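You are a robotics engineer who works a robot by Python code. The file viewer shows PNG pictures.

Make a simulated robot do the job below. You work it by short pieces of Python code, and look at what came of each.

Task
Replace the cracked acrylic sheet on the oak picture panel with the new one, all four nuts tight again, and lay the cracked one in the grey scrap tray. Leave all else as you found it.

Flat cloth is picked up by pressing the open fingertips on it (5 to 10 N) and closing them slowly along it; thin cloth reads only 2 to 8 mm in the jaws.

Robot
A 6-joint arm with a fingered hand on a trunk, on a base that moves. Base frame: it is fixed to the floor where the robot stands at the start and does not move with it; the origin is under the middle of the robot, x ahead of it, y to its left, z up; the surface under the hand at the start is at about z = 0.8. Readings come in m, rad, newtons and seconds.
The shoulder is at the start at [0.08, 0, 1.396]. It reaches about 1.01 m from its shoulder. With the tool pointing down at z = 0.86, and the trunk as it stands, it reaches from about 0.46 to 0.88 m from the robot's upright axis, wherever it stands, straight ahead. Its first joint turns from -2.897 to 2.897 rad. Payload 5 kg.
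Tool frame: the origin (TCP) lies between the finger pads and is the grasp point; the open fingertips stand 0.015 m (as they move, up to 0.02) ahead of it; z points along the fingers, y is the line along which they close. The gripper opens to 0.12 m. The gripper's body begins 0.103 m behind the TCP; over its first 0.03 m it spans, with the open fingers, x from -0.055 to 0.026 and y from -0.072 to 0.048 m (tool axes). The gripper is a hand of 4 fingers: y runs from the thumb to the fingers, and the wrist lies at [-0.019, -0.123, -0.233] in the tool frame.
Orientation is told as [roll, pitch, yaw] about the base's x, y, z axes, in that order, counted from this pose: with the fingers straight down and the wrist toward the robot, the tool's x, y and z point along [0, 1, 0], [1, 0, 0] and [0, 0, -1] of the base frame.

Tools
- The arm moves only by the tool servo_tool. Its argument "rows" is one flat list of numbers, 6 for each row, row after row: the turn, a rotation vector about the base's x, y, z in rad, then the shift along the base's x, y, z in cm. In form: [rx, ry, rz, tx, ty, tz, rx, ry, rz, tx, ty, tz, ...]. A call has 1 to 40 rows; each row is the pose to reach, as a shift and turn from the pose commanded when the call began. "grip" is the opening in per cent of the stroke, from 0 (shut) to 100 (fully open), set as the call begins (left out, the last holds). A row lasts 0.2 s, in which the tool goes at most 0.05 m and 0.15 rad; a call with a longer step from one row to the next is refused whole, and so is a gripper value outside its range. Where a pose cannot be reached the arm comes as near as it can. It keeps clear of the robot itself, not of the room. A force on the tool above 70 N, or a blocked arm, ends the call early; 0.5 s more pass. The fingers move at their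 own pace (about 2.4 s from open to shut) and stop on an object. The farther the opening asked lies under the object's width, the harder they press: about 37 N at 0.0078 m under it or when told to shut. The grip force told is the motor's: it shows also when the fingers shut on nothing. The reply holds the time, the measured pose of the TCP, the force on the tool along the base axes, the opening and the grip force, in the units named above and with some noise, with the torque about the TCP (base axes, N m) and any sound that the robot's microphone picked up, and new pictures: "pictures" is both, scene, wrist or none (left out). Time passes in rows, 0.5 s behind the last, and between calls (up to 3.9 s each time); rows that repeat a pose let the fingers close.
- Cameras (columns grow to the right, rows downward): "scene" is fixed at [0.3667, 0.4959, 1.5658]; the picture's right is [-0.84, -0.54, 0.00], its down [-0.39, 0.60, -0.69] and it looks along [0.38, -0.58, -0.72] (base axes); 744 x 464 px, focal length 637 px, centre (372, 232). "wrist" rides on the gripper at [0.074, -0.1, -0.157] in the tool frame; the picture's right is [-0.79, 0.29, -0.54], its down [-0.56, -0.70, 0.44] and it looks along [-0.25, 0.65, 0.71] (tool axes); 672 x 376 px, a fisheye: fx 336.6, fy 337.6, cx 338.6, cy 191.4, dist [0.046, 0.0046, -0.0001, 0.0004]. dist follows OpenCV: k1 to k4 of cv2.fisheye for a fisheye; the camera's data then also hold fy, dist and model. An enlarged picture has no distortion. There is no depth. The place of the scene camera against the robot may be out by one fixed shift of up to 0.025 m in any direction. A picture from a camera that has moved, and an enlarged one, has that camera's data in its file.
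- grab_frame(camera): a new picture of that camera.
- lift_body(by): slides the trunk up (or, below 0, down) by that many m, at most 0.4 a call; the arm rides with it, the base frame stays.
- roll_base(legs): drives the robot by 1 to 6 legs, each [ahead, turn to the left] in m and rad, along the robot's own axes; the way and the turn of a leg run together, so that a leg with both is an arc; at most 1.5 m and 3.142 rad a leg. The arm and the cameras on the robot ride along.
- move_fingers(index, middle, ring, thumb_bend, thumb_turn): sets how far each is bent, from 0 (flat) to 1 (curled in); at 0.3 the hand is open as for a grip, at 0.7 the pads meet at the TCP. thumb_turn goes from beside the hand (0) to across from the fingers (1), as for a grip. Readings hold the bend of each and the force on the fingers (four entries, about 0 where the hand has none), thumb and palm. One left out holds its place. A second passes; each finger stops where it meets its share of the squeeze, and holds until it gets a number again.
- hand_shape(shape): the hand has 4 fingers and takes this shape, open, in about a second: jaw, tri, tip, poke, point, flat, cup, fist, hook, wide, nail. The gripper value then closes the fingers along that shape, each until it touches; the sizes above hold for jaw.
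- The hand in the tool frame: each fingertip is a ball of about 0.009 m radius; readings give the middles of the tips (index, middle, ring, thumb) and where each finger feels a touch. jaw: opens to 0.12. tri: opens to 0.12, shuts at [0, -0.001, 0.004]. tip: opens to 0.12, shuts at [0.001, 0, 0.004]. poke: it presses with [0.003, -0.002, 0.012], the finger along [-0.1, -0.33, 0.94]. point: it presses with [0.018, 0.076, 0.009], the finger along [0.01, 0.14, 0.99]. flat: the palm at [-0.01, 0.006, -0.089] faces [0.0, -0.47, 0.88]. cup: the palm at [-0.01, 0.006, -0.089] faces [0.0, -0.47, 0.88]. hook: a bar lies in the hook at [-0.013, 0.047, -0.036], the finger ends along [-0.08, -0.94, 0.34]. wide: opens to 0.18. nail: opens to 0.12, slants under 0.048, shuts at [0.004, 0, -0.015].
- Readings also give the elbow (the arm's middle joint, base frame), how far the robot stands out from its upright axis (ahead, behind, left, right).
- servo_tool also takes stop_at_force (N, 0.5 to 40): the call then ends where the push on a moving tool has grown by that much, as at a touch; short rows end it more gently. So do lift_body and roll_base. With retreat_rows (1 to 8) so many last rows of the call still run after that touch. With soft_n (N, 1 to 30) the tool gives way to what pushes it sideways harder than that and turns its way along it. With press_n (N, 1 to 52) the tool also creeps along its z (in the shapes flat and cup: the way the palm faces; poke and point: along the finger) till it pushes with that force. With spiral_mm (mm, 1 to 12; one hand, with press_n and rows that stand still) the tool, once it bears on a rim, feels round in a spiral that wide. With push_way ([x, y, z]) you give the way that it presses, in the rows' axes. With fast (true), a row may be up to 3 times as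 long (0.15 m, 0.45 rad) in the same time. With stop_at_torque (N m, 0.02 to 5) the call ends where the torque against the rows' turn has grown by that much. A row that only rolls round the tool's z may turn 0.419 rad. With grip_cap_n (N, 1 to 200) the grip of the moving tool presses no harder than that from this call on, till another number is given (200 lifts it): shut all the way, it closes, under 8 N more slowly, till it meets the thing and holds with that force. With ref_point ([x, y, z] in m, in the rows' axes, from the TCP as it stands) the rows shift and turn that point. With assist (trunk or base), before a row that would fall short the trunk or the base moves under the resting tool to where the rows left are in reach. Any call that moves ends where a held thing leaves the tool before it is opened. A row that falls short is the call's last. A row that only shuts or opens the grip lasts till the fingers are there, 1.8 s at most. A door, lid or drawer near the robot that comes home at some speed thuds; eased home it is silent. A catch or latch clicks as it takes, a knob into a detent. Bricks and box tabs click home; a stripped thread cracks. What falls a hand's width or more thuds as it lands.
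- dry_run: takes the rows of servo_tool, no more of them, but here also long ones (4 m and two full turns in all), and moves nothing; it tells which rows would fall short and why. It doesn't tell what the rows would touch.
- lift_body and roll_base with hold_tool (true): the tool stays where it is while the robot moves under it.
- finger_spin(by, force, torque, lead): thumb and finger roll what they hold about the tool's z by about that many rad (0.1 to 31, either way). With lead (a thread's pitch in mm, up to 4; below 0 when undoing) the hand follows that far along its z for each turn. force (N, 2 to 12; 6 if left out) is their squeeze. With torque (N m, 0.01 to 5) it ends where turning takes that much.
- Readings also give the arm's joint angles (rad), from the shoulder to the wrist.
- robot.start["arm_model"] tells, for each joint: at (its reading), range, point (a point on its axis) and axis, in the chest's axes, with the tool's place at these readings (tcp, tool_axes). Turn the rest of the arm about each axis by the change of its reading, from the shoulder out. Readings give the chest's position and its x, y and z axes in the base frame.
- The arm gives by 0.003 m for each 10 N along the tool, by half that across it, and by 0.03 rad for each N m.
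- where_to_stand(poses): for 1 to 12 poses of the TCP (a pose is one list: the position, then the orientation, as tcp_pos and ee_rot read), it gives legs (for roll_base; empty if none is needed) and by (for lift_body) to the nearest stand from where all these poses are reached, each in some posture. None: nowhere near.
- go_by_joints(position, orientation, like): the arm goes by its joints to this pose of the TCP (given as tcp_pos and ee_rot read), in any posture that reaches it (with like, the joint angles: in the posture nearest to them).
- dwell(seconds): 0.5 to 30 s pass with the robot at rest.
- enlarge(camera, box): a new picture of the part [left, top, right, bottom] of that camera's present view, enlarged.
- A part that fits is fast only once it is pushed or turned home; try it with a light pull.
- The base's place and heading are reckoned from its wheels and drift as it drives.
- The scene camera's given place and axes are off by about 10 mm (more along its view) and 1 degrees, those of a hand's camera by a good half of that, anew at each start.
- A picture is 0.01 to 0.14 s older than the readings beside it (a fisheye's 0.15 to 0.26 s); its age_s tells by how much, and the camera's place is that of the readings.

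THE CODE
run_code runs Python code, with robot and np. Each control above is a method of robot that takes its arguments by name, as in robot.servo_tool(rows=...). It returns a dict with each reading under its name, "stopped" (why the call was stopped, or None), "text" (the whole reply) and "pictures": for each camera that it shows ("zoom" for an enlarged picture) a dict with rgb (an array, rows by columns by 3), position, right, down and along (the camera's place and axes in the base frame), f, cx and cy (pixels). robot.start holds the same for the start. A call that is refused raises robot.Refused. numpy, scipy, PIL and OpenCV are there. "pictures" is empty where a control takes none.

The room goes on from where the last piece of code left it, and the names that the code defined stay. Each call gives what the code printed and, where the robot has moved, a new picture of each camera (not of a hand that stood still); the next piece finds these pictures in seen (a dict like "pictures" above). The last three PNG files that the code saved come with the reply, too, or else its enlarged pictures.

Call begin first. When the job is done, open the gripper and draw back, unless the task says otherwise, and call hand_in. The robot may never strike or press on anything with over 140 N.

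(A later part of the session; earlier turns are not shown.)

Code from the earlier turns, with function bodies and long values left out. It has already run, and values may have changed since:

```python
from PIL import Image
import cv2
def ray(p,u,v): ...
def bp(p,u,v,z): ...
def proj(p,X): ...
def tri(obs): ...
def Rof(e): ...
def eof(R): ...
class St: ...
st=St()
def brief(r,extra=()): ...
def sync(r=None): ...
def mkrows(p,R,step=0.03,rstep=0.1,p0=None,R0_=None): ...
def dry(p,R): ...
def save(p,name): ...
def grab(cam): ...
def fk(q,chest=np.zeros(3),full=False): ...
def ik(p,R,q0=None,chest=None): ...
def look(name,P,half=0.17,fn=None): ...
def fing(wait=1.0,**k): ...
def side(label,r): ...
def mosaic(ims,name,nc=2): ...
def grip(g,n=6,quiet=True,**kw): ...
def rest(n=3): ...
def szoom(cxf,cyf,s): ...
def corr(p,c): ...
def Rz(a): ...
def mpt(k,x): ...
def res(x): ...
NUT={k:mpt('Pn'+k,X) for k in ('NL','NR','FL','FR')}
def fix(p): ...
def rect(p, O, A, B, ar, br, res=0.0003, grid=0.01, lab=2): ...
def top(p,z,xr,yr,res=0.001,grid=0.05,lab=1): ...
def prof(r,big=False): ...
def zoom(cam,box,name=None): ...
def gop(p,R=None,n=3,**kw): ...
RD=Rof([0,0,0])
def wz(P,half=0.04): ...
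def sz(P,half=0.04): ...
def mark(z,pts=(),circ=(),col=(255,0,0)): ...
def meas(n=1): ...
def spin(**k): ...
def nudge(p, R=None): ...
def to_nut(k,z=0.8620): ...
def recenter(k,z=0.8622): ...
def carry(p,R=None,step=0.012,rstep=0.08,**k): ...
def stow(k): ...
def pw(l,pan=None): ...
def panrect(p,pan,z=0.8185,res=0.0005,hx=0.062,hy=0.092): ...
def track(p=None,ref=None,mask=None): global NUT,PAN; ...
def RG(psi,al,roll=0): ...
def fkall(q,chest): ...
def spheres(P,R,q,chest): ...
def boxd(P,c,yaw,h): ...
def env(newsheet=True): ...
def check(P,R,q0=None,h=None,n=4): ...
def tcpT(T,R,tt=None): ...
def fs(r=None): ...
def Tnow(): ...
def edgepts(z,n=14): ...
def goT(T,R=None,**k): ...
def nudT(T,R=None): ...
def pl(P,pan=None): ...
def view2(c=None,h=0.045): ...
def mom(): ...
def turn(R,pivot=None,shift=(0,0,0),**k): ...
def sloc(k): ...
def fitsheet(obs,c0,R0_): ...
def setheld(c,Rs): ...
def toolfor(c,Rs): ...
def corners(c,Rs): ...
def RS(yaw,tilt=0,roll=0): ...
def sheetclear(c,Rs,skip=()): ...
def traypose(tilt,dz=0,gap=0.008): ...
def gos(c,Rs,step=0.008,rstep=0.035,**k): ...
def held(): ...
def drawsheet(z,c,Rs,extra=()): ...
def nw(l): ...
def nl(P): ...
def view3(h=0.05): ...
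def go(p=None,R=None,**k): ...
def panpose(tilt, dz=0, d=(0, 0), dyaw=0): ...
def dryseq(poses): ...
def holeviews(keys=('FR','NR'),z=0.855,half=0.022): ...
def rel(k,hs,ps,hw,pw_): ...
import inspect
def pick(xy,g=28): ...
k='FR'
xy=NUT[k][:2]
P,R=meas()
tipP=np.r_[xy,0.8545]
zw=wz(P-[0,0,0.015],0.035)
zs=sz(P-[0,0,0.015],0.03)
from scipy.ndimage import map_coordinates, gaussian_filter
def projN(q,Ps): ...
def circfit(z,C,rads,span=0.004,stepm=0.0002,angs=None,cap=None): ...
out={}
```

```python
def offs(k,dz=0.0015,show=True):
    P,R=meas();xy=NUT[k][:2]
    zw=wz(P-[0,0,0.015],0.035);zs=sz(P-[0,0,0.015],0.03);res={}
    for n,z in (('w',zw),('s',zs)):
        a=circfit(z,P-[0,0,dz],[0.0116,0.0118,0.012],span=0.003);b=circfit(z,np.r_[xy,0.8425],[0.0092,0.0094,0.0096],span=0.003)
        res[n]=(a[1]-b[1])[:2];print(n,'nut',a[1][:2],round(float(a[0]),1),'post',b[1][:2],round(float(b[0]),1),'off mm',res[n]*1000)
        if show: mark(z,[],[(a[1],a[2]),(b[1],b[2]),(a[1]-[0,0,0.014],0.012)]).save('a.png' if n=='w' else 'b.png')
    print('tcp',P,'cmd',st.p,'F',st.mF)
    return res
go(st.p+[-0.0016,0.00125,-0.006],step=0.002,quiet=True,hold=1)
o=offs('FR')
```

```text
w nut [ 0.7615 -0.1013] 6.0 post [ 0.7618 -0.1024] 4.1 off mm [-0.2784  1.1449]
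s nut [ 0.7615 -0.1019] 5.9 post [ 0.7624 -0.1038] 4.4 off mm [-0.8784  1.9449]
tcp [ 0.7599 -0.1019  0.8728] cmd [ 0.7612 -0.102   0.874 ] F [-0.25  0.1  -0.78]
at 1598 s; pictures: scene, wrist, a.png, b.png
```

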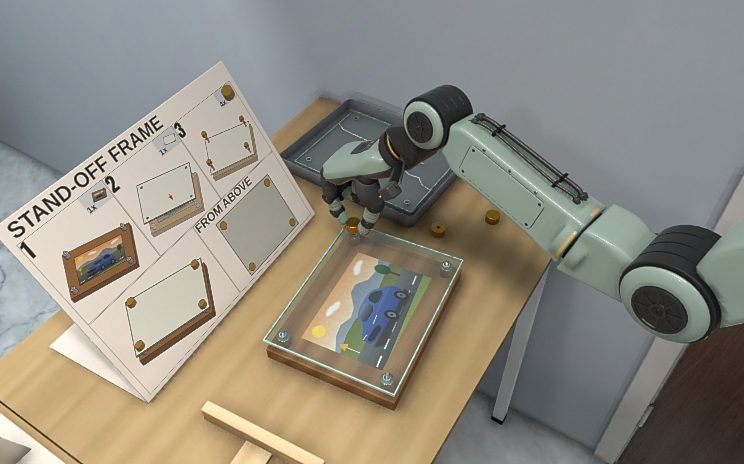

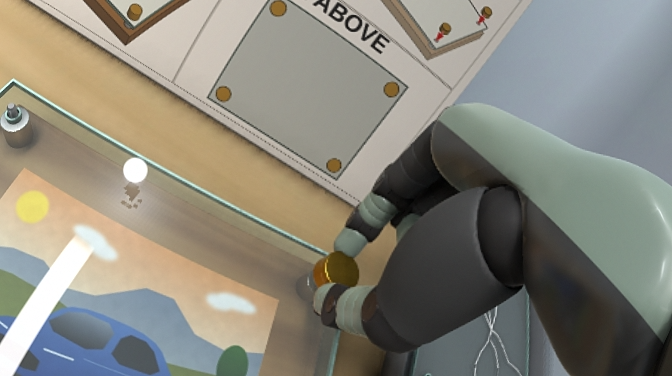

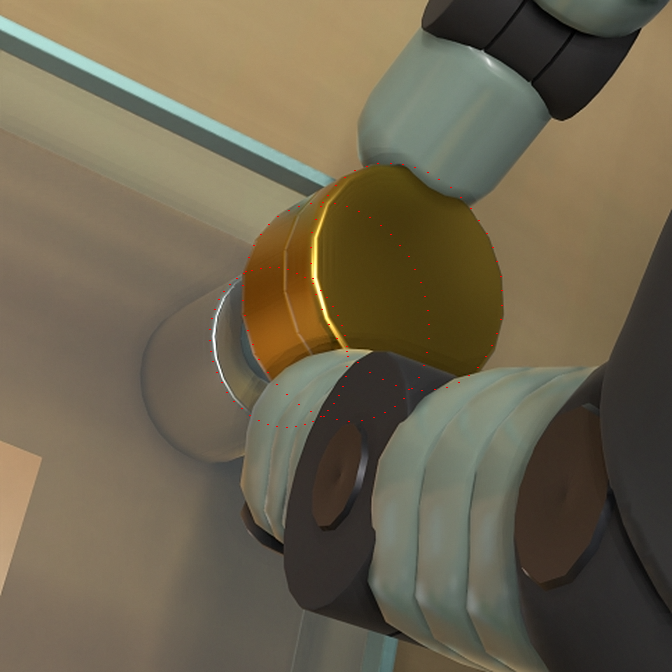

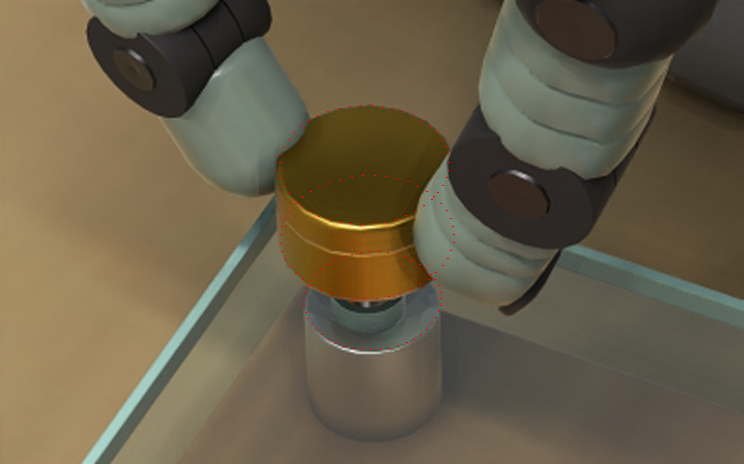

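```python
go(st.p+[0.0003,-0.0005,0],step=0.002,quiet=True,hold=1)
o=offs('FR',show=False)
r=go(st.p+[0,0,-0.010],step=0.002,stop_at_force=2,extra=('touch',))
o=offs('FR');brief(st.last,('touch','fingertips'))
```

```text
w nut [ 0.7615 -0.1013] 6.0 post [ 0.7618 -0.1024] 4.0 off mm [-0.2784  1.1449]
s nut [ 0.7615 -0.1019] 5.9 post [ 0.7624 -0.1038] 4.4 off mm [-0.8784  1.9449]
tcp [ 0.7599 -0.1019  0.8728] cmd [ 0.7615 -0.1025  0.874 ] F [-0.06  0.25 -0.57]
t 1600.7 stop stopped in row 6: the force on the tool changed by as much as was asked; the commanded pose now lies on the row's line, as far along as the tool got pos [0.7609, -0.1032, 0.8655] rot [-0.001, -0.006, -0.001] F [1.9, -1.9, -2.0] T [-0.03, 0.01, -0.01] w 0.0211 g 7.7 ff [7.3, 0.1, 0.1, 0.0, 6.6, 0.0]
   | touch: [[0.0016, 0.012, 0.0047], -, -, [0.0012, -0.0129, 0.0025]]
   | joints allow a turn about the tool's z of: [1.745, -1.047]
   | stopped in row 6: the force on the tool changed by as much as was asked; the commanded pose now lies on the row's line, as far along as the tool got
w nut [ 0.7617 -0.1039] 6.0 post [ 0.7638 -0.1018] 3.4 off mm [-2.0784 -2.0551]
s nut [ 0.7625 -0.1035] 5.8 post [ 0.7622 -0.1032] 4.6 off mm [ 0.3216 -0.2551]
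tcp [ 0.7609 -0.1031  0.8655] cmd [ 0.7609 -0.1032  0.8655] F [ 1.03 -2.15 -1.43]
t 1601.3 stop None pos [0.7609, -0.1031, 0.8655] rot [-0.001, -0.004, -0.001] F [0.8, -1.8, -0.5] T [0.01, -0.02, 0.03] w 0.0211 g 7.7 ff [7.4, 0.0, 0.0, 0.1, 6.8, 0.1]
   | mean force: [1.03, -2.15, -1.43]
   | fingertips: [[0.0013, 0.0186, 0.0058], [-0.0107, -0.0024, -0.0693], [-0.0331, -0.0039, -0.078], [0.0012, -0.0204, 0.0035]]
   | touch: [[0.0015, 0.0125, 0.0048], -, -, [0.0011, -0.0129, 0.0025]]
at 1601 s; pictures: scene, wrist, a.png, b.png
```

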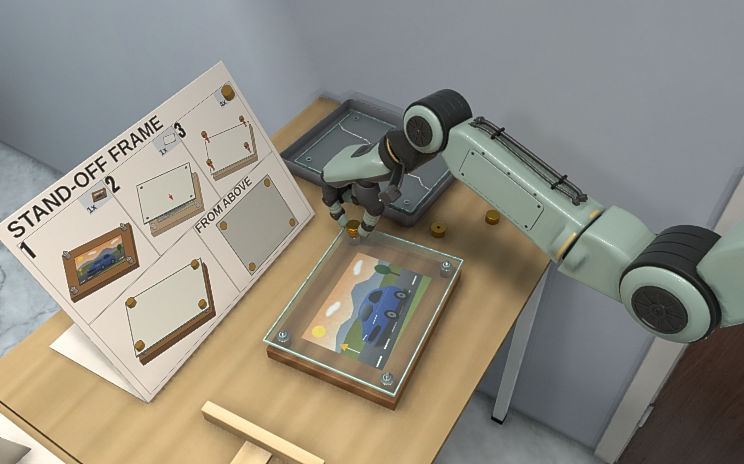

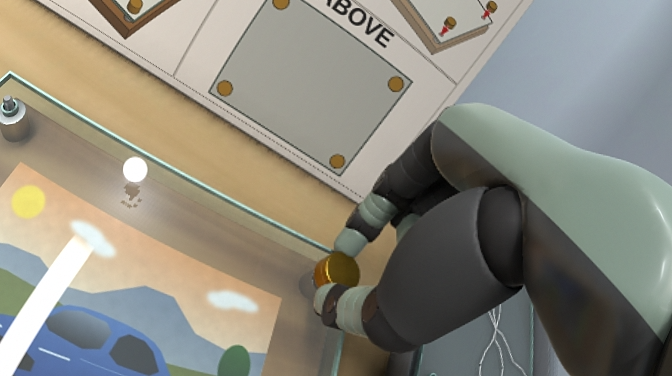

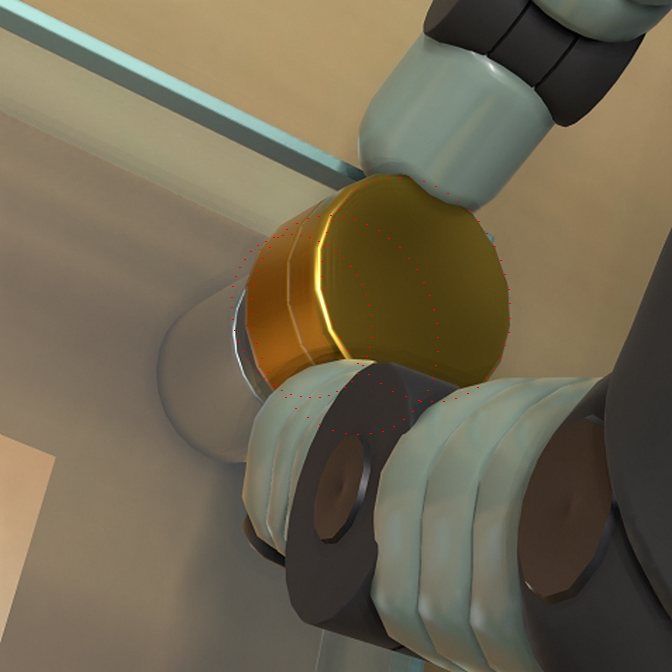

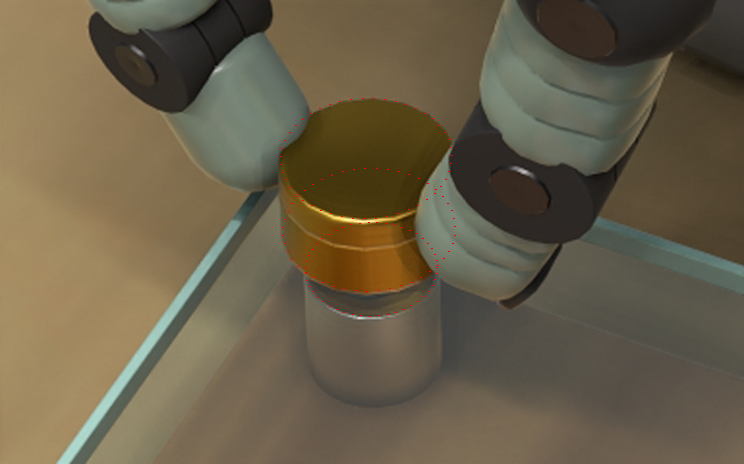

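```python
go(st.p+[0.0004,-0.0008,0],step=0.002,quiet=True,hold=1)
P,R=meas();print(P,st.mF)
r=spin(by=6.3,force=6,lead=1.0,torque=0.15)
P,R=meas();print(P,st.mF)
xy=NUT['FR'][:2]
zs=sz(np.r_[xy,0.853],0.03)
mark(zs,[],[(np.r_[xy+[0.0003,0.0005],0.8595],0.012),(np.r_[xy+[0.0003,0.0005],0.8425],0.0094)]).save('b.png')
```

```text
[ 0.7606 -0.1035  0.8652] [ 1.3  -0.41 -0.45]
t 1621.0 stop None pos [0.7606, -0.1038, 0.8658] rot [-0.002, -0.004, -0.005] F [0.7, 0.1, 1.3] T [-0.02, -0.01, 0.03] w 0.0282 g 0.0 ff [0.1, 0.1, 0.0, 0.1, 0.0, 0.0]
   | fingertips: [[0.006, 0.0217, 0.0046], [-0.0104, -0.0026, -0.0606], [-0.0336, -0.0059, -0.0706], [-0.0041, -0.0232, 0.0026]]
   | fingers rolled: 6.266
   | strokes: 9
[ 0.7605 -0.1037  0.8658] [ 0.09 -0.22 -0.19]
at 1622 s; pictures: scene, wrist, b.png
```

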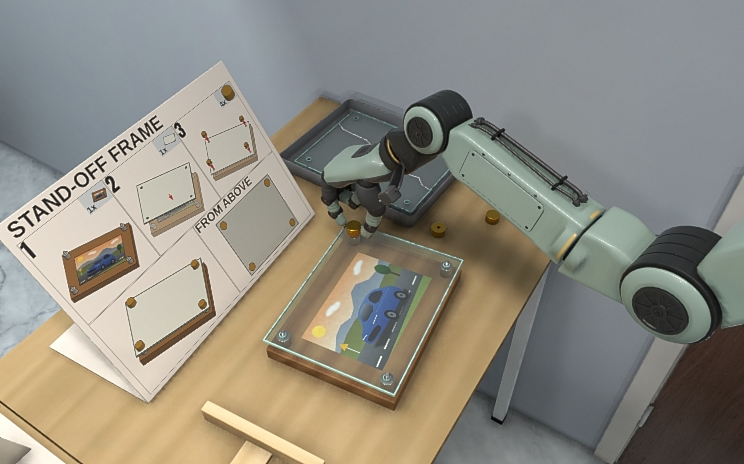

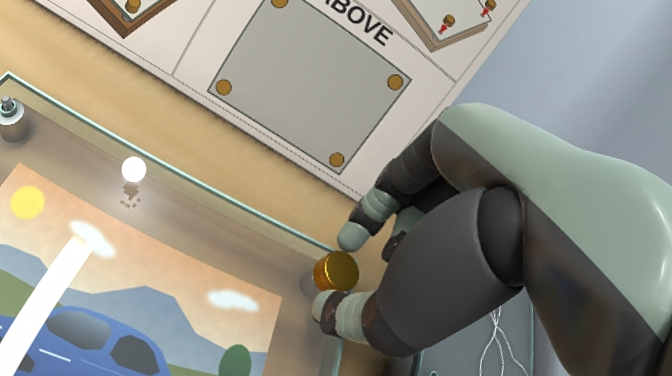

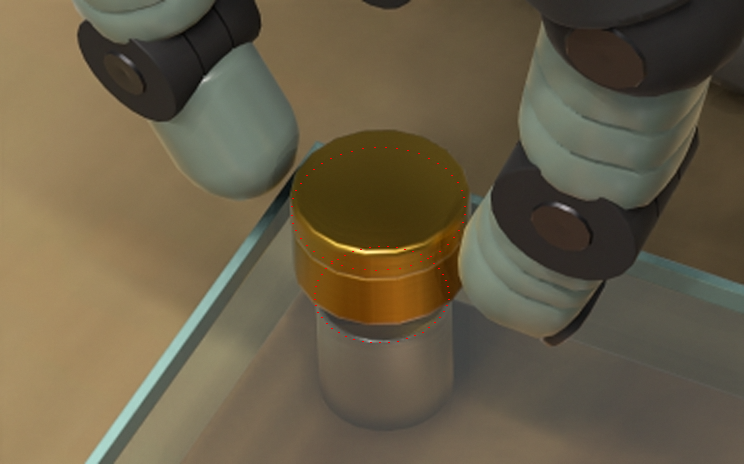

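```python
POST={'FR':np.array([0.762,-0.1028])}
def nuth(k,show='b.png'):
    xy=POST[k];z=sz(np.r_[xy,0.853],0.03)
    b=circfit(z,np.r_[xy,0.8425],[0.0094],span=0.002,stepm=0.0001,angs=np.arange(60,190,3))
    a=circfit(z,np.r_[xy,0.862],[0.0116,0.0118],span=0.004,stepm=0.0001)
    q=fix(z);v=np.r_[xy,0.862]-q['position'];h=v[:2]/np.linalg.norm(v[:2]);t=np.linalg.norm(v[:2])/-v[2]
    d=a[1][:2]-xy;zt=0.862+(d@h)/t;lat=d@np.array([-h[1],h[0]])
    print(k,'nut top %.4f lateral %.1f mm; post seen at'%(zt,lat*1000),b[1][:2],'scores',round(float(a[0]),1),round(float(b[0]),1))
    if show: mark(z,[],[(a[1],a[2]),(np.r_[xy,0.8425],0.0094)]).save(show)
    return zt
nuth('FR')
go(st.p+[0.0005,0.0003,-0.002],step=0.002,quiet=True,hold=1)
P,R=meas();print(P,st.mF)
r=spin(by=12.6,force=6,lead=1.0,torque=0.15)
P,R=meas();print(P,st.mF)
nuth('FR')
```

```text
FR nut top 0.8633 lateral -0.2 mm; post seen at [ 0.7623 -0.1035] scores 5.8 5.5
[ 0.7599 -0.1029  0.8627] [-0.19 -0.16 -0.08]
t 1673.5 stop the twist at the wrist rose to the torque asked for pos [0.7625, -0.1037, 0.8617] rot [0.014, -0.008, -0.712] F [0.3, 0.0, 1.0] T [0.03, -0.02, 0.02] w 0.0317 g 0.1 ff [0.0, 0.0, 0.0, 0.0, 0.4, 0.1]
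   | mean force: [0.24, 0.39, 0.8]
   | fingertips: [[0.0015, 0.0225, 0.0054], [-0.0103, -0.0031, -0.0682], [-0.0326, -0.0048, -0.0781], [-0.0004, -0.0292, 0.0029]]
   | touch: [-, -, -, [0.0047, -0.0327, 0.0152]]
   | fingers rolled: 12.147
   | strokes: 18
   | stopped: the twist at the wrist rose to the torque asked for
[ 0.7625 -0.1036  0.8617] [ 0.11 -0.14  0.78]
FR nut top 0.8609 lateral 0.0 mm; post seen at [ 0.764  -0.1034] scores 3.0 3.6
at 1674 s; pictures: scene, wrist, b.png
```

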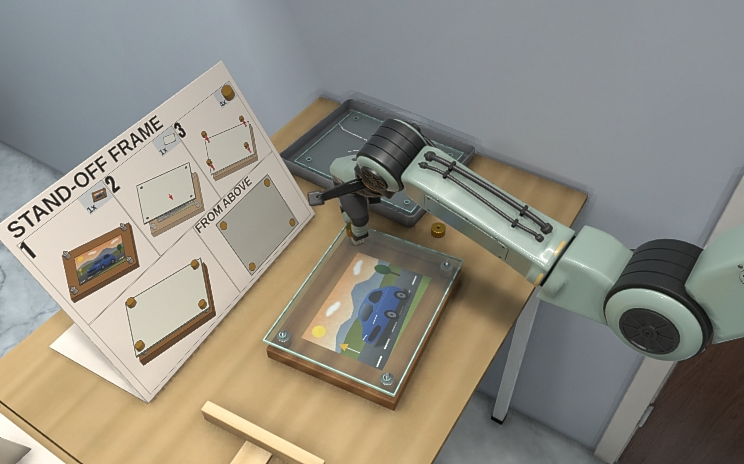

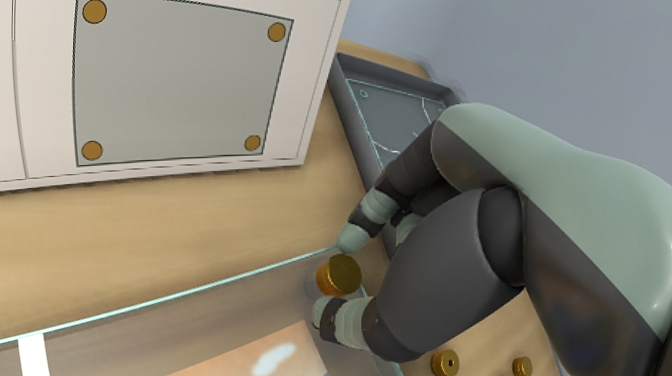

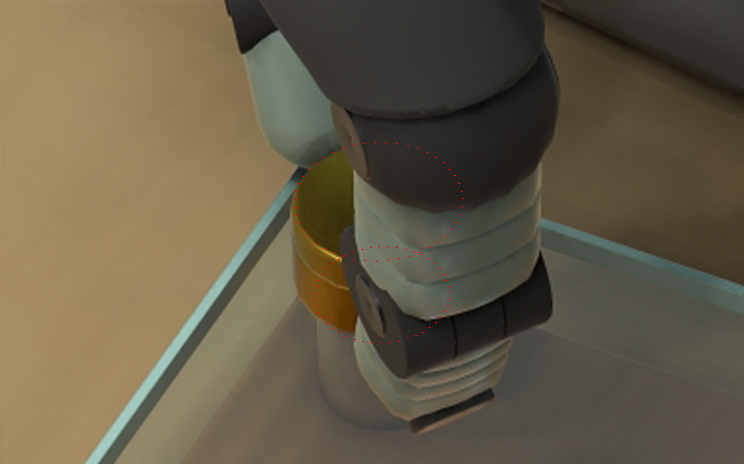

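```python
go(st.p+[0,0,0.003],step=0.002,quiet=True,grip=30)
recenter('FR',z=0.8635)
nuth('FR')
mark(wz(np.r_[POST['FR'],0.852],0.03),[],[(np.r_[POST['FR'],0.8605],0.012),(np.r_[POST['FR'],0.8465],0.012)]).save('a.png')
p=track()
```

```text
at [ 0.7622 -0.1015  0.8624] [ 0.12  0.03 -0.08]
FR nut top 0.8608 lateral -0.2 mm; post seen at [ 0.7626 -0.1034] scores 5.6 5.5
Traceback (most recent call last):
  File "code101", line 5, in <module>
    p=track()
  File "code33", line 17, in track
    cur=panrect(p,pan)
  File "code33", line 10, in panrect
    R=Rz(pan[2]);return np.array(rect(p,[pan[0],pan[1],z],R[:,1],R[:,0],(hy,-hy),(hx,-hx),res,0))
                                 ~~~~^^^^^^^^^^^^^^^^^^^^^^^^^^^^^^^^^^^^^^^^^^^^^^^^^^^^^^^^^^^
  File "code15", line 17, in rect
    u,v=projN(p,G);img=cv2.remap(p['rgb'],(u-0.5).astype(np.float32),(v-0.5).astype(np.float32),cv2.INTER_CUBIC)
    ^^^
ValueError: too many values to unpack (expected 2)
at 1679 s; pictures: scene, wrist, b.png, a.png
```

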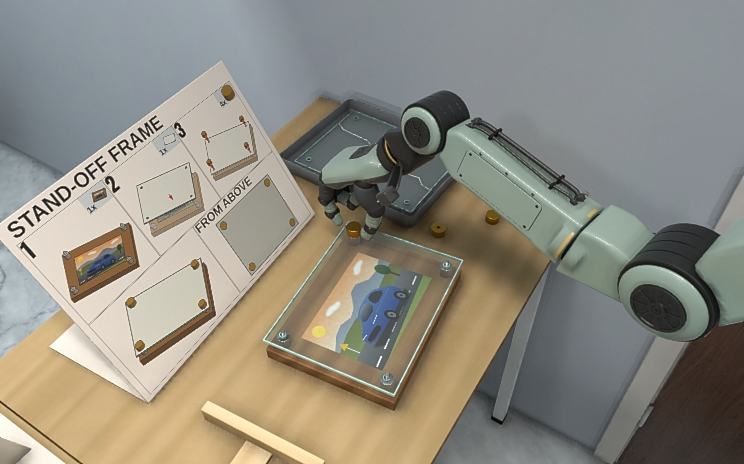

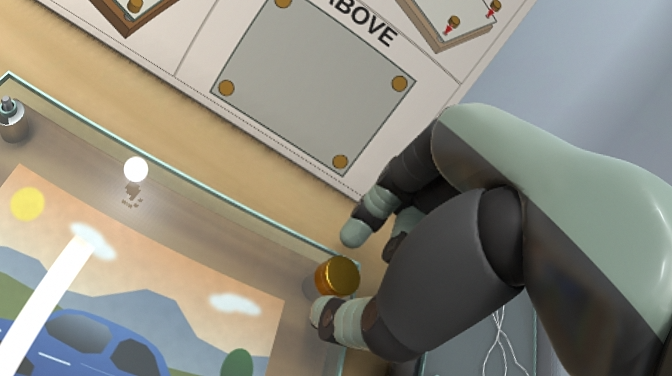

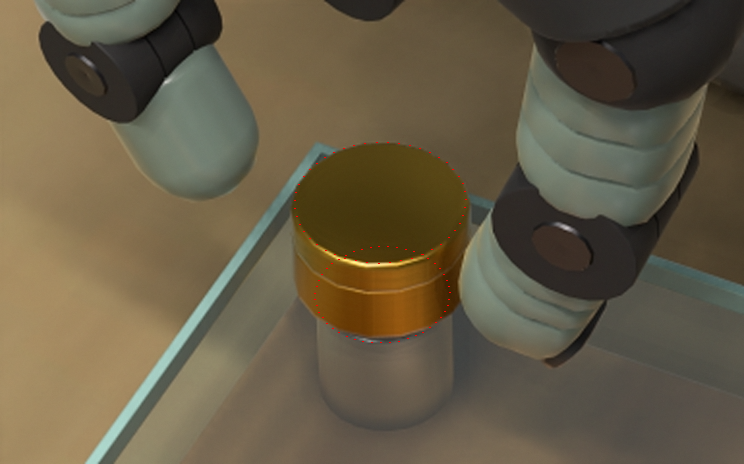

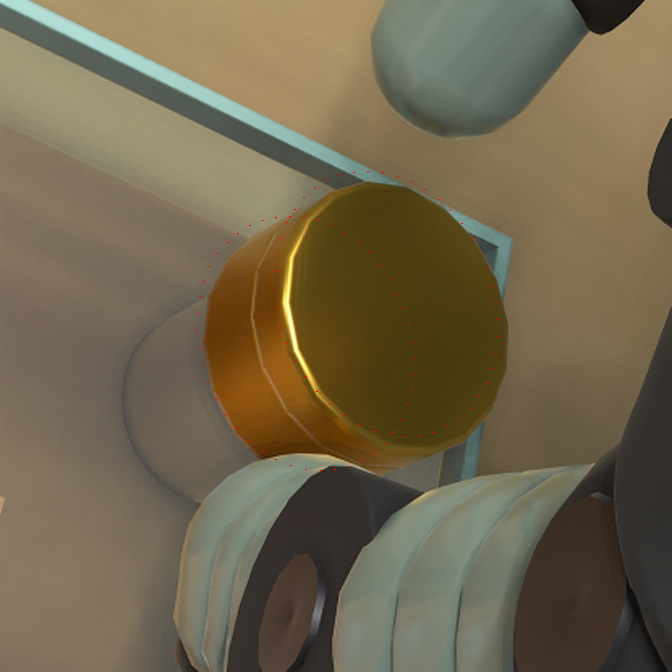

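```python
projZ=projN
src=inspect.getsource(circfit).replace('projN','projZ');exec(src)
```

```text
at 1679 s; pictures: none, as the robot has not moved
```

```python
def projN(p,X):
    q=np.array(X)-np.array(p['position']); x,y,z=q@np.array(p['right']),q@np.array(p['down']),q@np.array(p['along'])
    if p.get('model')=='fisheye':
        r=np.hypot(x,y); t=np.arctan2(r,z); k=p['dist']; td=t*(1+k[0]*t**2+k[1]*t**4+k[2]*t**6+k[3]*t**8)
        return p['cx']+p['f']*td*x/r,p['cy']+p['fy']*td*y/r
    return p['cx']+p['f']*x/z,p['cy']+p.get('fy',p['f'])*y/z
p=track()
def tq(n=6):
    T=[];F=[]
    for i in range(n):
        r=robot.dwell(seconds=0.5);T.append(r['wrist_torque']);F.append(r['mean force'])
    st.last=r
    return np.mean(T,0),np.mean(F,0)
print(robot.dwell(seconds=1)['text'])
print(tq())
```

```text
panel [ 0.6688 -0.0039  0.124 ] moved [-0.  0. -0.] cc 0.9998982532965267
t: 1680.2
tcp_pos: [0.7622, -0.1015, 0.8624]
ee_rot: [0.0, -0.003, 0.001]
ft_force: [0.7, -0.1, -0.1]
mean force: [0.08, -0.12, 0.11]
wrist_torque: [0.0, 0.01, -0.03]
width: 0.0369
grip_force: 0.1
shape: tip
bend: [0.57, 0.93, 0.95, 0.57, 1.0]
finger forces: [0.0, 0.1, 0.0, 0.0, 0.0, 0.1]
fingertips: [[0.0003, 0.0266, 0.0052], [-0.0107, -0.0041, -0.0565], [-0.0329, -0.0075, -0.0661], [-0.0007, -0.0286, 0.0037]]
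joint angles: [0.213, 0.506, 0.0, 1.264, 0.141, -1.138, -0.23]
elbow: [0.3073, -0.0465, 1.067]
trunk travel left (down, up): [-0.683, 0.157]
robot x, y, heading: [-0.0015, 0.0043, -0.003]
stands out: [0.82, 0.296, 0.338, 0.338]
chest position: [0.0002, 0.0009, 1.4038]
chest axes: [[1.0, 0.0, -0.0001], [0.0, 1.0, 0.0], [0.0001, 0.0, 1.0]]
(array([-0.0017, -0.0167,  0.0067]), array([-0.03  ,  0.0483,  0.0817]))
at 1683 s; pictures: scene, wrist, 1053_zoom.png
```

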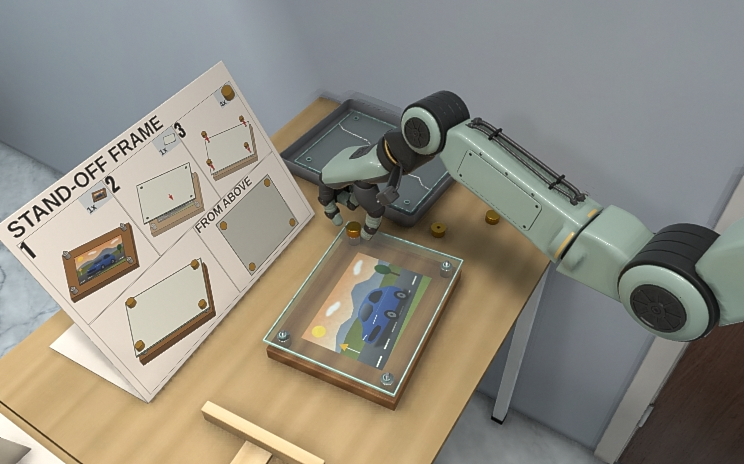

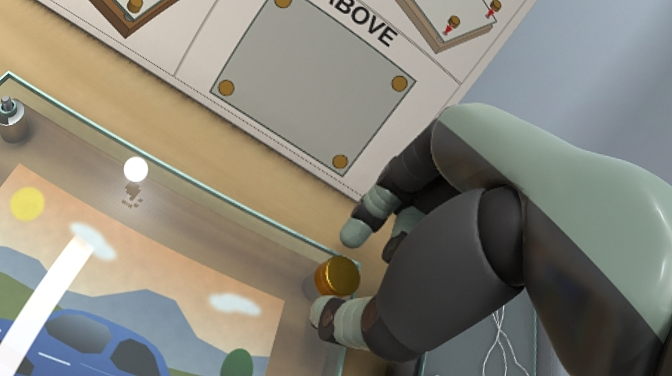

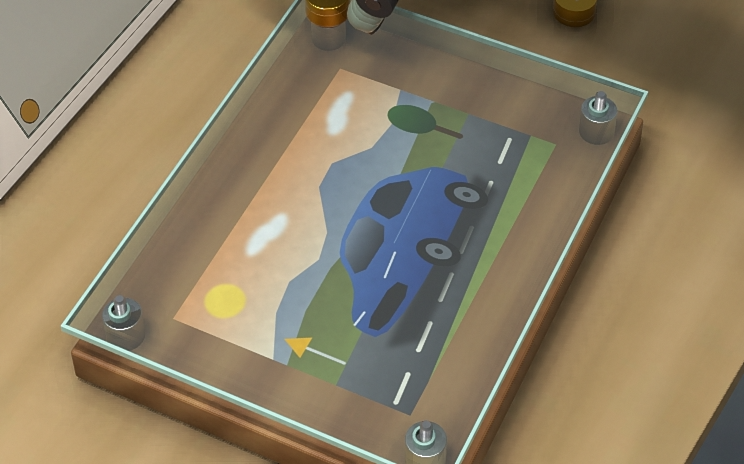

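```python
def tighten(k,xy,z=0.8622,cap=12,y0=0.35,y1=-0.6,dy=0.06,tmax=0.30,view=True):
    grip(30,2)
    R0=Rz(y0)@RD
    go(np.r_[xy,z+0.002],R0,rstep=0.12,quiet=True);nudge(np.r_[xy,z],R0)
    P,R=meas();print('at',P,st.mF);
    r=grip(0,8,grip_cap_n=cap);T,F=tq(3);print('closed',st.last['finger forces'],st.last['width'],T,F)
    if np.linalg.norm(F[:2])>1.5:
        go(st.p+np.r_[F[:2]*0.0003,0],quiet=True,hold=1);T,F=tq(3);print('eased',T,F)
    for yaw in np.arange(y0-dy,y1-1e-6,-dy):
        r=go(st.p,Rz(yaw)@RD,quiet=True);T,F=tq(3);tp=np.array(st.last['fingertips'])
        print('yaw %.2f meas %.3f Tz %.3f'%(yaw,st.last['ee_rot'][2],T[2]),'F',F.round(1),'ff',st.last['finger forces'][0],st.last['finger forces'][4],'w',st.last['width'],'tipx',tp[0,0],tp[3,0])
        if T[2]>tmax or np.linalg.norm(F[:2])>4 or st.last['width']<0.016: break
        if np.linalg.norm(F[:2])>1.5: st.p=st.p; go(st.p+np.r_[F[:2]*0.0002,0],quiet=True)
    return yaw
zw0=wz(np.r_[POST['FR'],0.852],0.03);zs0=sz(np.r_[POST['FR'],0.856],0.018)
yaw=tighten('FR',np.array([0.7615,-0.1033]))
go(st.p,Rz(yaw+0.08)@RD,quiet=True)
recenter('FR',z=0.8635)
nuth('FR',None)
zs1=sz(np.r_[POST['FR'],0.856],0.018)
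Image.fromarray(zs0['rgb']).save('a.png');Image.fromarray(zs1['rgb']).save('b.png')
p=track()
```

```text
at [ 0.761  -0.1035  0.8632] [ 0.06 -0.05 -0.43]
closed [9.8, 0.0, 0.1, 0.0, 9.7, 0.0] 0.0213 [-0.0033  0.0067 -0.0367] [ 0.0967 -0.2867 -0.1067]
yaw 0.29 meas 0.288 Tz 0.017 F [-0.8  0.8 -0.1] ff 9.7 10.4 w 0.0211 tipx 0.0022 0.0001
yaw 0.23 meas 0.231 Tz 0.073 F [-0.5  0.2  0.2] ff 10.0 10.3 w 0.0212 tipx 0.0022 0.0002
yaw 0.17 meas 0.174 Tz 0.103 F [ 0.2 -0.2 -0.1] ff 10.6 10.3 w 0.0204 tipx 0.0022 -0.0001
yaw 0.11 meas 0.114 Tz 0.140 F [0.4 0.1 0.3] ff 11.4 10.8 w 0.0206 tipx 0.0022 -0.0003
yaw 0.05 meas 0.053 Tz 0.147 F [ 0.5 -1.   0.1] ff 11.2 10.6 w 0.021 tipx 0.0016 0.0008
yaw -0.01 meas -0.004 Tz 0.167 F [-0.2  0.2  0.3] ff 11.2 11.2 w 0.021 tipx 0.003 0.001
yaw -0.07 meas -0.063 Tz 0.183 F [-0.4  0.1  0.1] ff 11.2 11.3 w 0.021 tipx 0.003 0.001
yaw -0.13 meas -0.127 Tz 0.153 F [0.5 1.1 0.2] ff 11.9 11.1 w 0.021 tipx 0.003 0.001
yaw -0.19 meas -0.187 Tz 0.110 F [0.9 2.8 0.2] ff 11.5 9.5 w 0.021 tipx 0.003 0.0025
yaw -0.25 meas -0.246 Tz 0.133 F [0.3 2.  0.1] ff 10.8 10.2 w 0.021 tipx 0.003 0.002
yaw -0.31 meas -0.304 Tz 0.113 F [-0.5  1.5 -0. ] ff 10.7 10.5 w 0.0212 tipx 0.0019 -0.0002
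yaw -0.37 meas -0.367 Tz 0.140 F [-1.   0.6  0. ] ff 10.6 10.9 w 0.0214 tipx 0.0019 -0.0005
yaw -0.43 meas -0.427 Tz 0.083 F [-1.2  1.6  0.2] ff 8.8 9.8 w 0.0204 tipx 0.0024 0.0023
yaw -0.49 meas -0.487 Tz 0.047 F [ 0.7  3.  -0.1] ff 10.0 10.1 w 0.0202 tipx 0.0024 0.0006
yaw -0.55 meas -0.544 Tz 0.077 F [ 1.   1.6 -0.1] ff 11.2 9.7 w 0.0208 tipx 0.0024 0.0
at [ 0.7624 -0.1025  0.8633] [ 0.16 -0.29  0.19]
FR nut top 0.8608 lateral -0.4 mm; post seen at [ 0.7628 -0.1033] scores 5.6 5.5
panel [ 0.6688 -0.004   0.1237] moved [-0.     -0.     -0.0003] cc 0.9998980640145547
at 1729 s; pictures: scene, wrist, a.png, b.png
```

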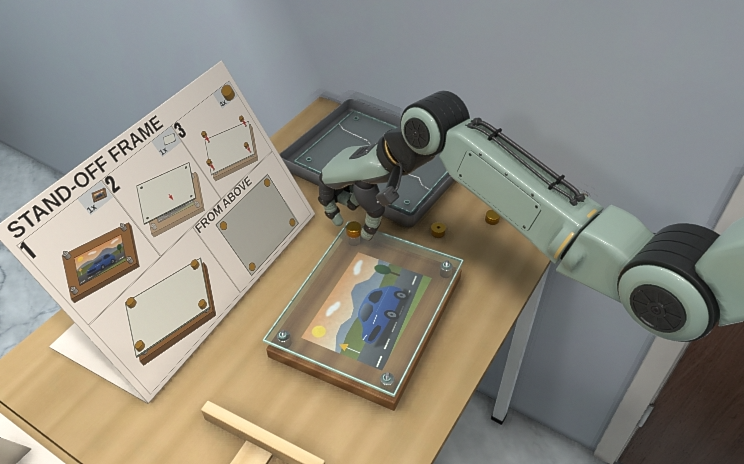

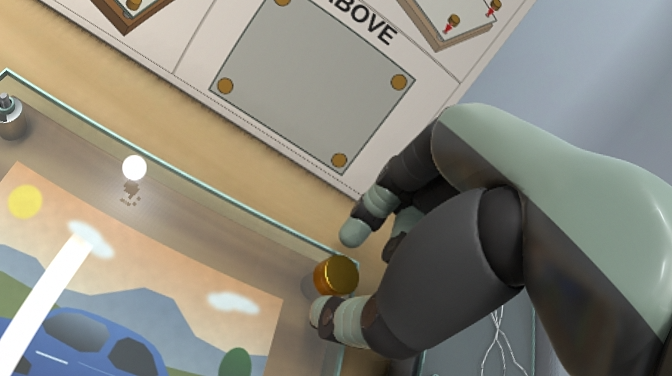

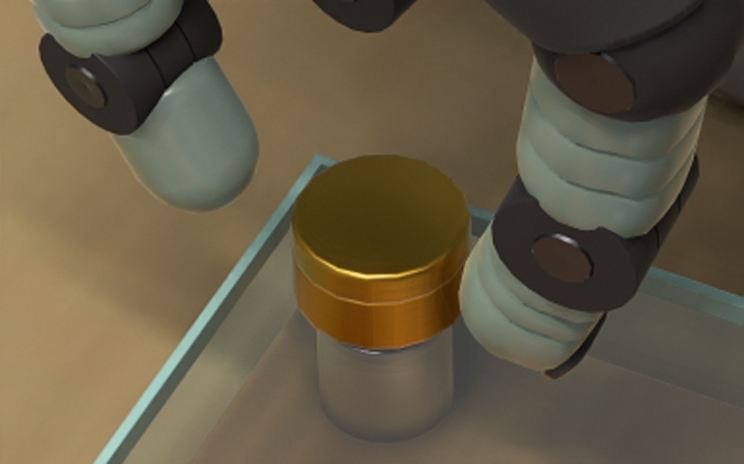

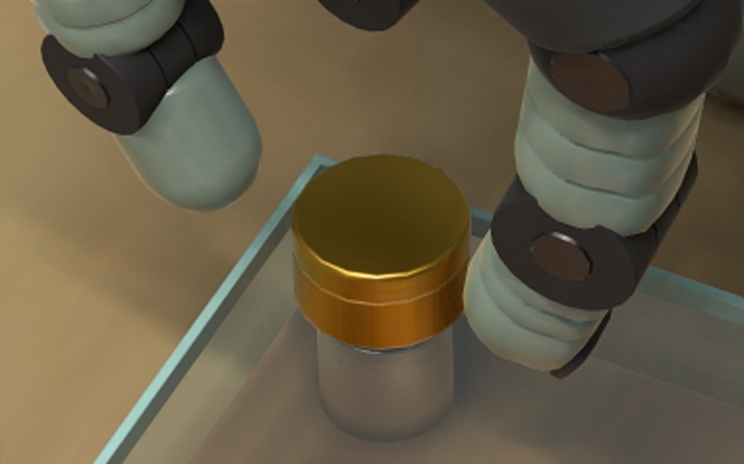

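```python
def phase(k,zt=0.8607,ret=False,z=None):
    xy=POST[k];z=z or wz(np.r_[xy,0.857],0.022)
    a=circfit(z,np.r_[xy,zt],[0.0116,0.0118],span=0.003,stepm=0.0002)
    q=fix(z);img=z['rgb'].astype(np.float32)
    th=np.radians(np.arange(0,360,1.0));rr=np.arange(0.0105,0.0130,0.00002)
    G=a[1]+rr[:,None,None]*np.stack([np.cos(th),np.sin(th),0*th],-1)[None]
    u,v=projN(q,G);pol=cv2.remap(img,(u-0.5).astype(np.float32),(v-0.5).astype(np.float32),cv2.INTER_CUBIC)
    g=np.linalg.norm(gaussian_filter(pol,(3,0.7,0),order=(1,0,0)),axis=-1)
    # high-pass along the angle, then the n-fold harmonic of the radial shift
    base=gaussian_filter(g,(0,10),mode='wrap');dg=gaussian_filter(base,(2,0),order=(1,0))
    s=-((g-base)*dg).sum(0)/((dg*dg).sum(0)+0.3*np.median((dg*dg).sum(0)))
    H={n:(s*np.exp(-1j*n*th)).mean() for n in (12,14,16,18,20,24)}
    if ret: return pol,H
    return -np.angle(H[16])/16,abs(H[16])
pol,H=phase('FR',ret=True);print({n:(round(abs(h),2),round(-np.angle(h)/n,3)) for n,h in H.items()})
print(phase('FR',z=zw0),phase('FR'),phase('FR'))
Image.fromarray(pol.clip(0,255).astype(np.uint8)).resize((1080,375)).save('a.png')
```

```text
{12: (np.float64(0.12), np.float64(0.083)), 14: (np.float64(0.07), np.float64(0.008)), 16: (np.float64(0.23), np.float64(0.111)), 18: (np.float64(1.4), np.float64(0.022)), 20: (np.float64(0.22), np.float64(-0.095)), 24: (np.float64(0.13), np.float64(-0.103))}
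(np.float64(0.003122580344907784), np.float64(0.28899172818330454)) (np.float64(0.10960187665427092), np.float64(0.2420216523402173)) (np.float64(0.10948633699239538), np.float64(0.23779256489518455))
at 1729 s; pictures: a.png
```

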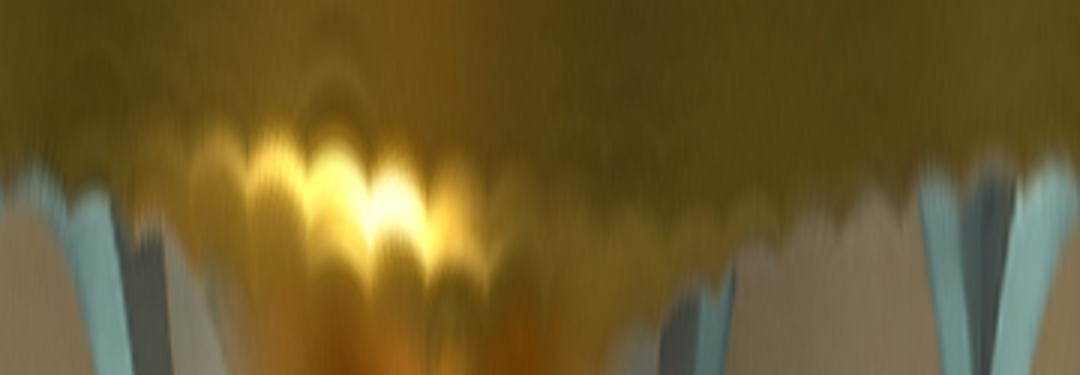

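```python
def ph(k,z=None,zt=0.8607):
    pol,H=phase(k,zt=zt,ret=True,z=z);return -np.angle(H[18])/18,abs(H[18])
def snd(r):
    known=('t:','tcp_pos','ee_rot','ft_force:','wrist_torque','width','grip_force','shape','bend','finger forces','fingertips','joint angles','elbow','trunk travel','robot x','stands out','chest','mean force','touch','joints allow')
    for l in r['text'].split('\n'):
        if l and not l.startswith(known): print('   !!',l)
def tq(n=6):
    T=[];F=[]
    for i in range(n):
        r=robot.dwell(seconds=0.5);snd(r);T.append(r['wrist_torque']);F.append(r['mean force'])
    st.last=r
    return np.mean(T,0),np.mean(F,0)
def tighten(k,xy,z=0.8620,cap=12,y0=0.35,y1=-0.3,dy=0.07,tmax=0.30):
    grip(30,2)
    R0=Rz(y0)@RD
    go(np.r_[xy,z+0.002],R0,rstep=0.12,quiet=True);nudge(np.r_[xy,z],R0)
    P,R=meas();print('at',P,st.mF,'phase',ph(k));
    r=grip(0,8,grip_cap_n=cap);snd(r);T,F=tq(3);p0=ph(k);print('closed',st.last['finger forces'],st.last['width'],T,F,p0,st.last['touch'])
    if np.linalg.norm(F[:2])>1.5:
        go(st.p+np.r_[F[:2]*0.0003,0],quiet=True,hold=1);T,F=tq(3);print('eased',T,F)
    last=p0[0];tot=0;per=2*np.pi/18
    for yaw in np.arange(y0-dy,y1-1e-6,-dy):
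        r=go(st.p,Rz(yaw)@RD,quiet=True);snd(r);T,F=tq(3);p=ph(k);tot+=(p[0]-last+per/2)%per-per/2;last=p[0]
        print('hand %.3f nut %.3f (%.1f) Tz %.3f'%(st.last['ee_rot'][2]-y0,tot,p[1],T[2]),'F',F.round(1),'ff',st.last['finger forces'][0],st.last['finger forces'][4],'w',st.last['width'])
        if T[2]>tmax or np.linalg.norm(F[:2])>4 or st.last['width']<0.016: break
        if np.linalg.norm(F[:2])>1.5: go(st.p+np.r_[F[:2]*0.0002,0],quiet=True)
    go(st.p,Rz(yaw+0.05)@RD,quiet=True)
    recenter(k,z=0.8635);print('phase',ph(k))
    nuth(k,None);track()
print('before',ph('FR',zw0),'now',ph('FR'))
tighten('FR',np.array([0.7615,-0.1030]),cap=17)
```

```text
before (np.float64(-0.09094046254332304), np.float64(1.471697921283486)) now (np.float64(0.02148548504071243), np.float64(1.401366316973081))
at [ 0.7624 -0.1027  0.8619] [0.27 0.02 0.53] phase (np.float64(0.023538764064481344), np.float64(1.5477758808193847))
closed [15.2, 0.0, 0.0, 0.1, 15.9, 0.0] 0.0188 [ 0.05   -0.14   -0.0867] [-0.21   -0.0567  0.1933] (np.float64(0.01933158983280011), np.float64(1.162915194313879)) [[0.0051, 0.0177, 0.0143], None, None, [-0.0003, -0.0139, 0.0029]]
hand -0.070 nut -0.016 (1.1) Tz -0.007 F [-1.4  1.  -0.1] ff 14.6 17.2 w 0.0179
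hand -0.138 nut -0.006 (0.9) Tz 0.067 F [-0.5 -0.5  0.6] ff 17.3 16.5 w 0.0171
hand -0.200 nut -0.010 (0.8) Tz 0.187 F [-1.6 -2.3  0.1] ff 17.1 19.3 w 0.0168
hand -0.278 nut -0.041 (0.9) Tz 0.140 F [-0.5 -3.7 -0.1] ff 15.7 15.9 w 0.0176
hand -0.346 nut -0.043 (1.2) Tz 0.073 F [-1.5 -0.1  0.1] ff 15.5 16.8 w 0.0176
hand -0.417 nut -0.054 (1.1) Tz 0.063 F [-1.3  0.9  0. ] ff 15.4 16.3 w 0.0178
hand -0.487 nut -0.083 (1.0) Tz 0.093 F [-0.4  0.9  0.4] ff 16.2 16.2 w 0.0178
hand -0.556 nut -0.112 (1.0) Tz 0.143 F [-1.9  1.4  0.5] ff 15.9 18.0 w 0.0178
hand -0.620 nut -0.128 (1.0) Tz 0.177 F [-1.1 -0.3  0.6] ff 17.0 18.0 w 0.018
at [ 0.7617 -0.1027  0.8631] [-0.1  -0.01  0.27]
phase (np.float64(-0.0974640917228702), np.float64(1.4988675475093087))
FR nut top 0.8608 lateral -0.2 mm; post seen at [ 0.7626 -0.1034] scores 5.7 5.4
panel [ 0.6688 -0.004   0.1237] moved [0. 0. 0.] cc 0.9999114886301014
at 1762 s; pictures: scene, wrist, 1238_zoom.png, 1239_zoom.png, 1240_zoom.png
```

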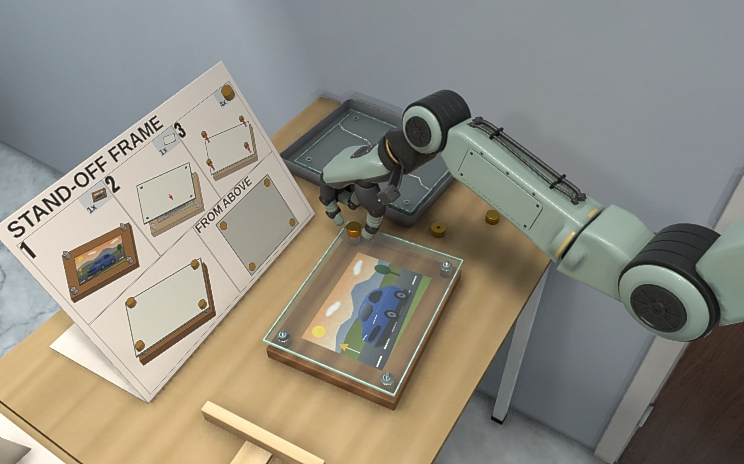

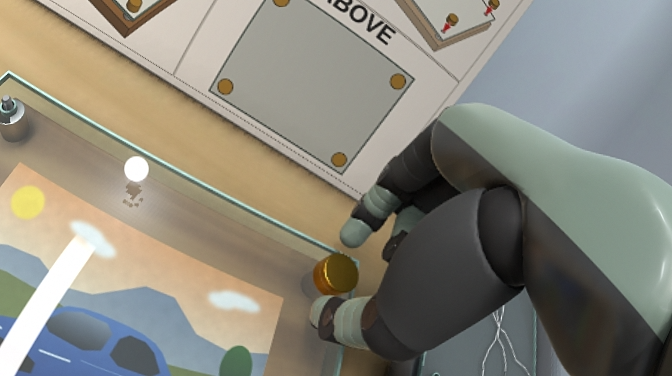

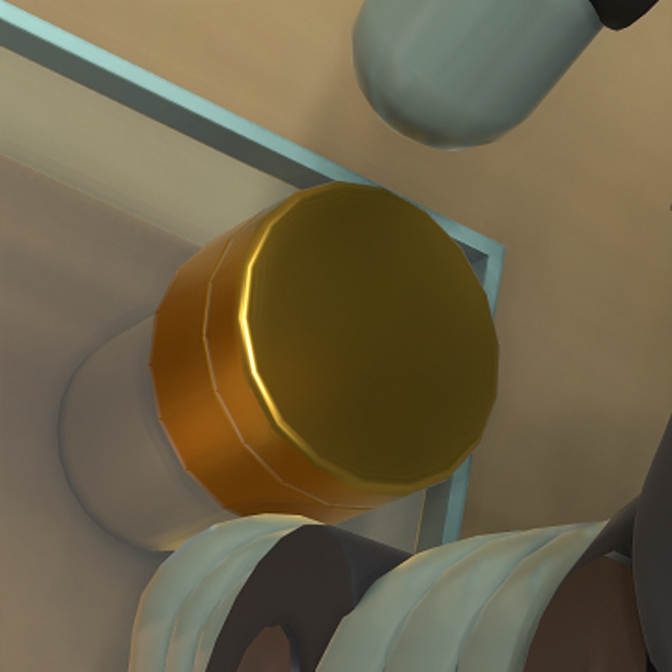

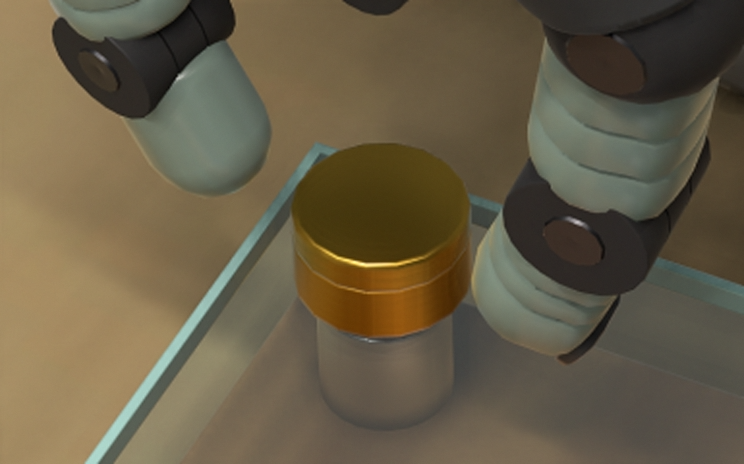

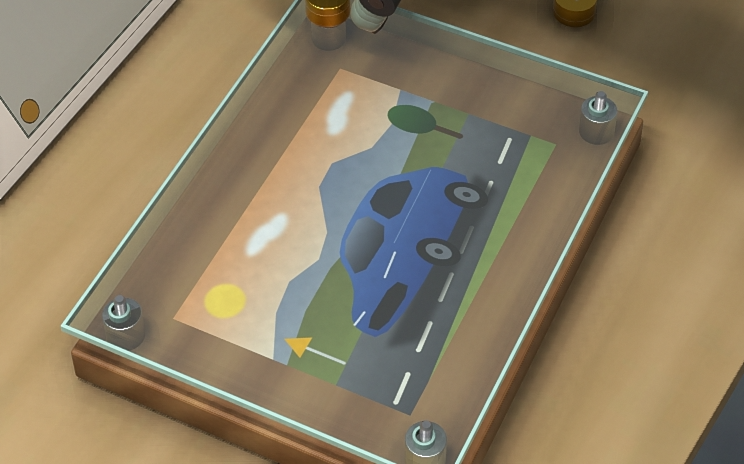

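```python
nudge(np.r_[0.7617,-0.1030,0.8625],RD);print(meas()[0],ph('FR'))
r=spin(by=1.0,force=10,torque=0.3)
go(st.p+[0,0,0.002],step=0.002,quiet=True,grip=30)
recenter('FR',z=0.8635);print('phase',ph('FR'))
nuth('FR');p=track()
```

```text
[ 0.762  -0.1031  0.863 ] (np.float64(-0.09603127500468041), np.float64(1.353949381838127))
t 1818.4 stop it turns too hard, or the strokes slip, at about 0.26 N m pos [0.7546, -0.0976, 0.8672] rot [-0.004, 0.002, 0.357] F [0.7, 0.0, 0.6] T [0.04, 0.02, -0.01] w 0.0405 g 0.0 ff [0.0, 0.1, 0.0, 0.1, 0.0, 0.0]
   | fingertips: [[0.0, 0.0297, 0.0042], [-0.0122, -0.0045, -0.0563], [-0.0326, -0.008, -0.0667], [0.0003, -0.0316, 0.0042]]
   | fingers rolled: 0.838
   | strokes: 2
   | stopped: it turns too hard, or the strokes slip, at about 0.26 N m
at [ 0.7622 -0.1045  0.8634] [0.23 0.38 0.22]
phase (np.float64(-0.12821543330448068), np.float64(0.7351702388950508))
FR nut top 0.8629 lateral 0.1 mm; post seen at [ 0.7606 -0.1035] scores 2.4 1.6
panel [ 0.6763 -0.013   0.078 ] moved [ 0.0075 -0.0091 -0.0457] cc 0.9998323886924462
at 1823 s; pictures: scene, wrist, b.png
```

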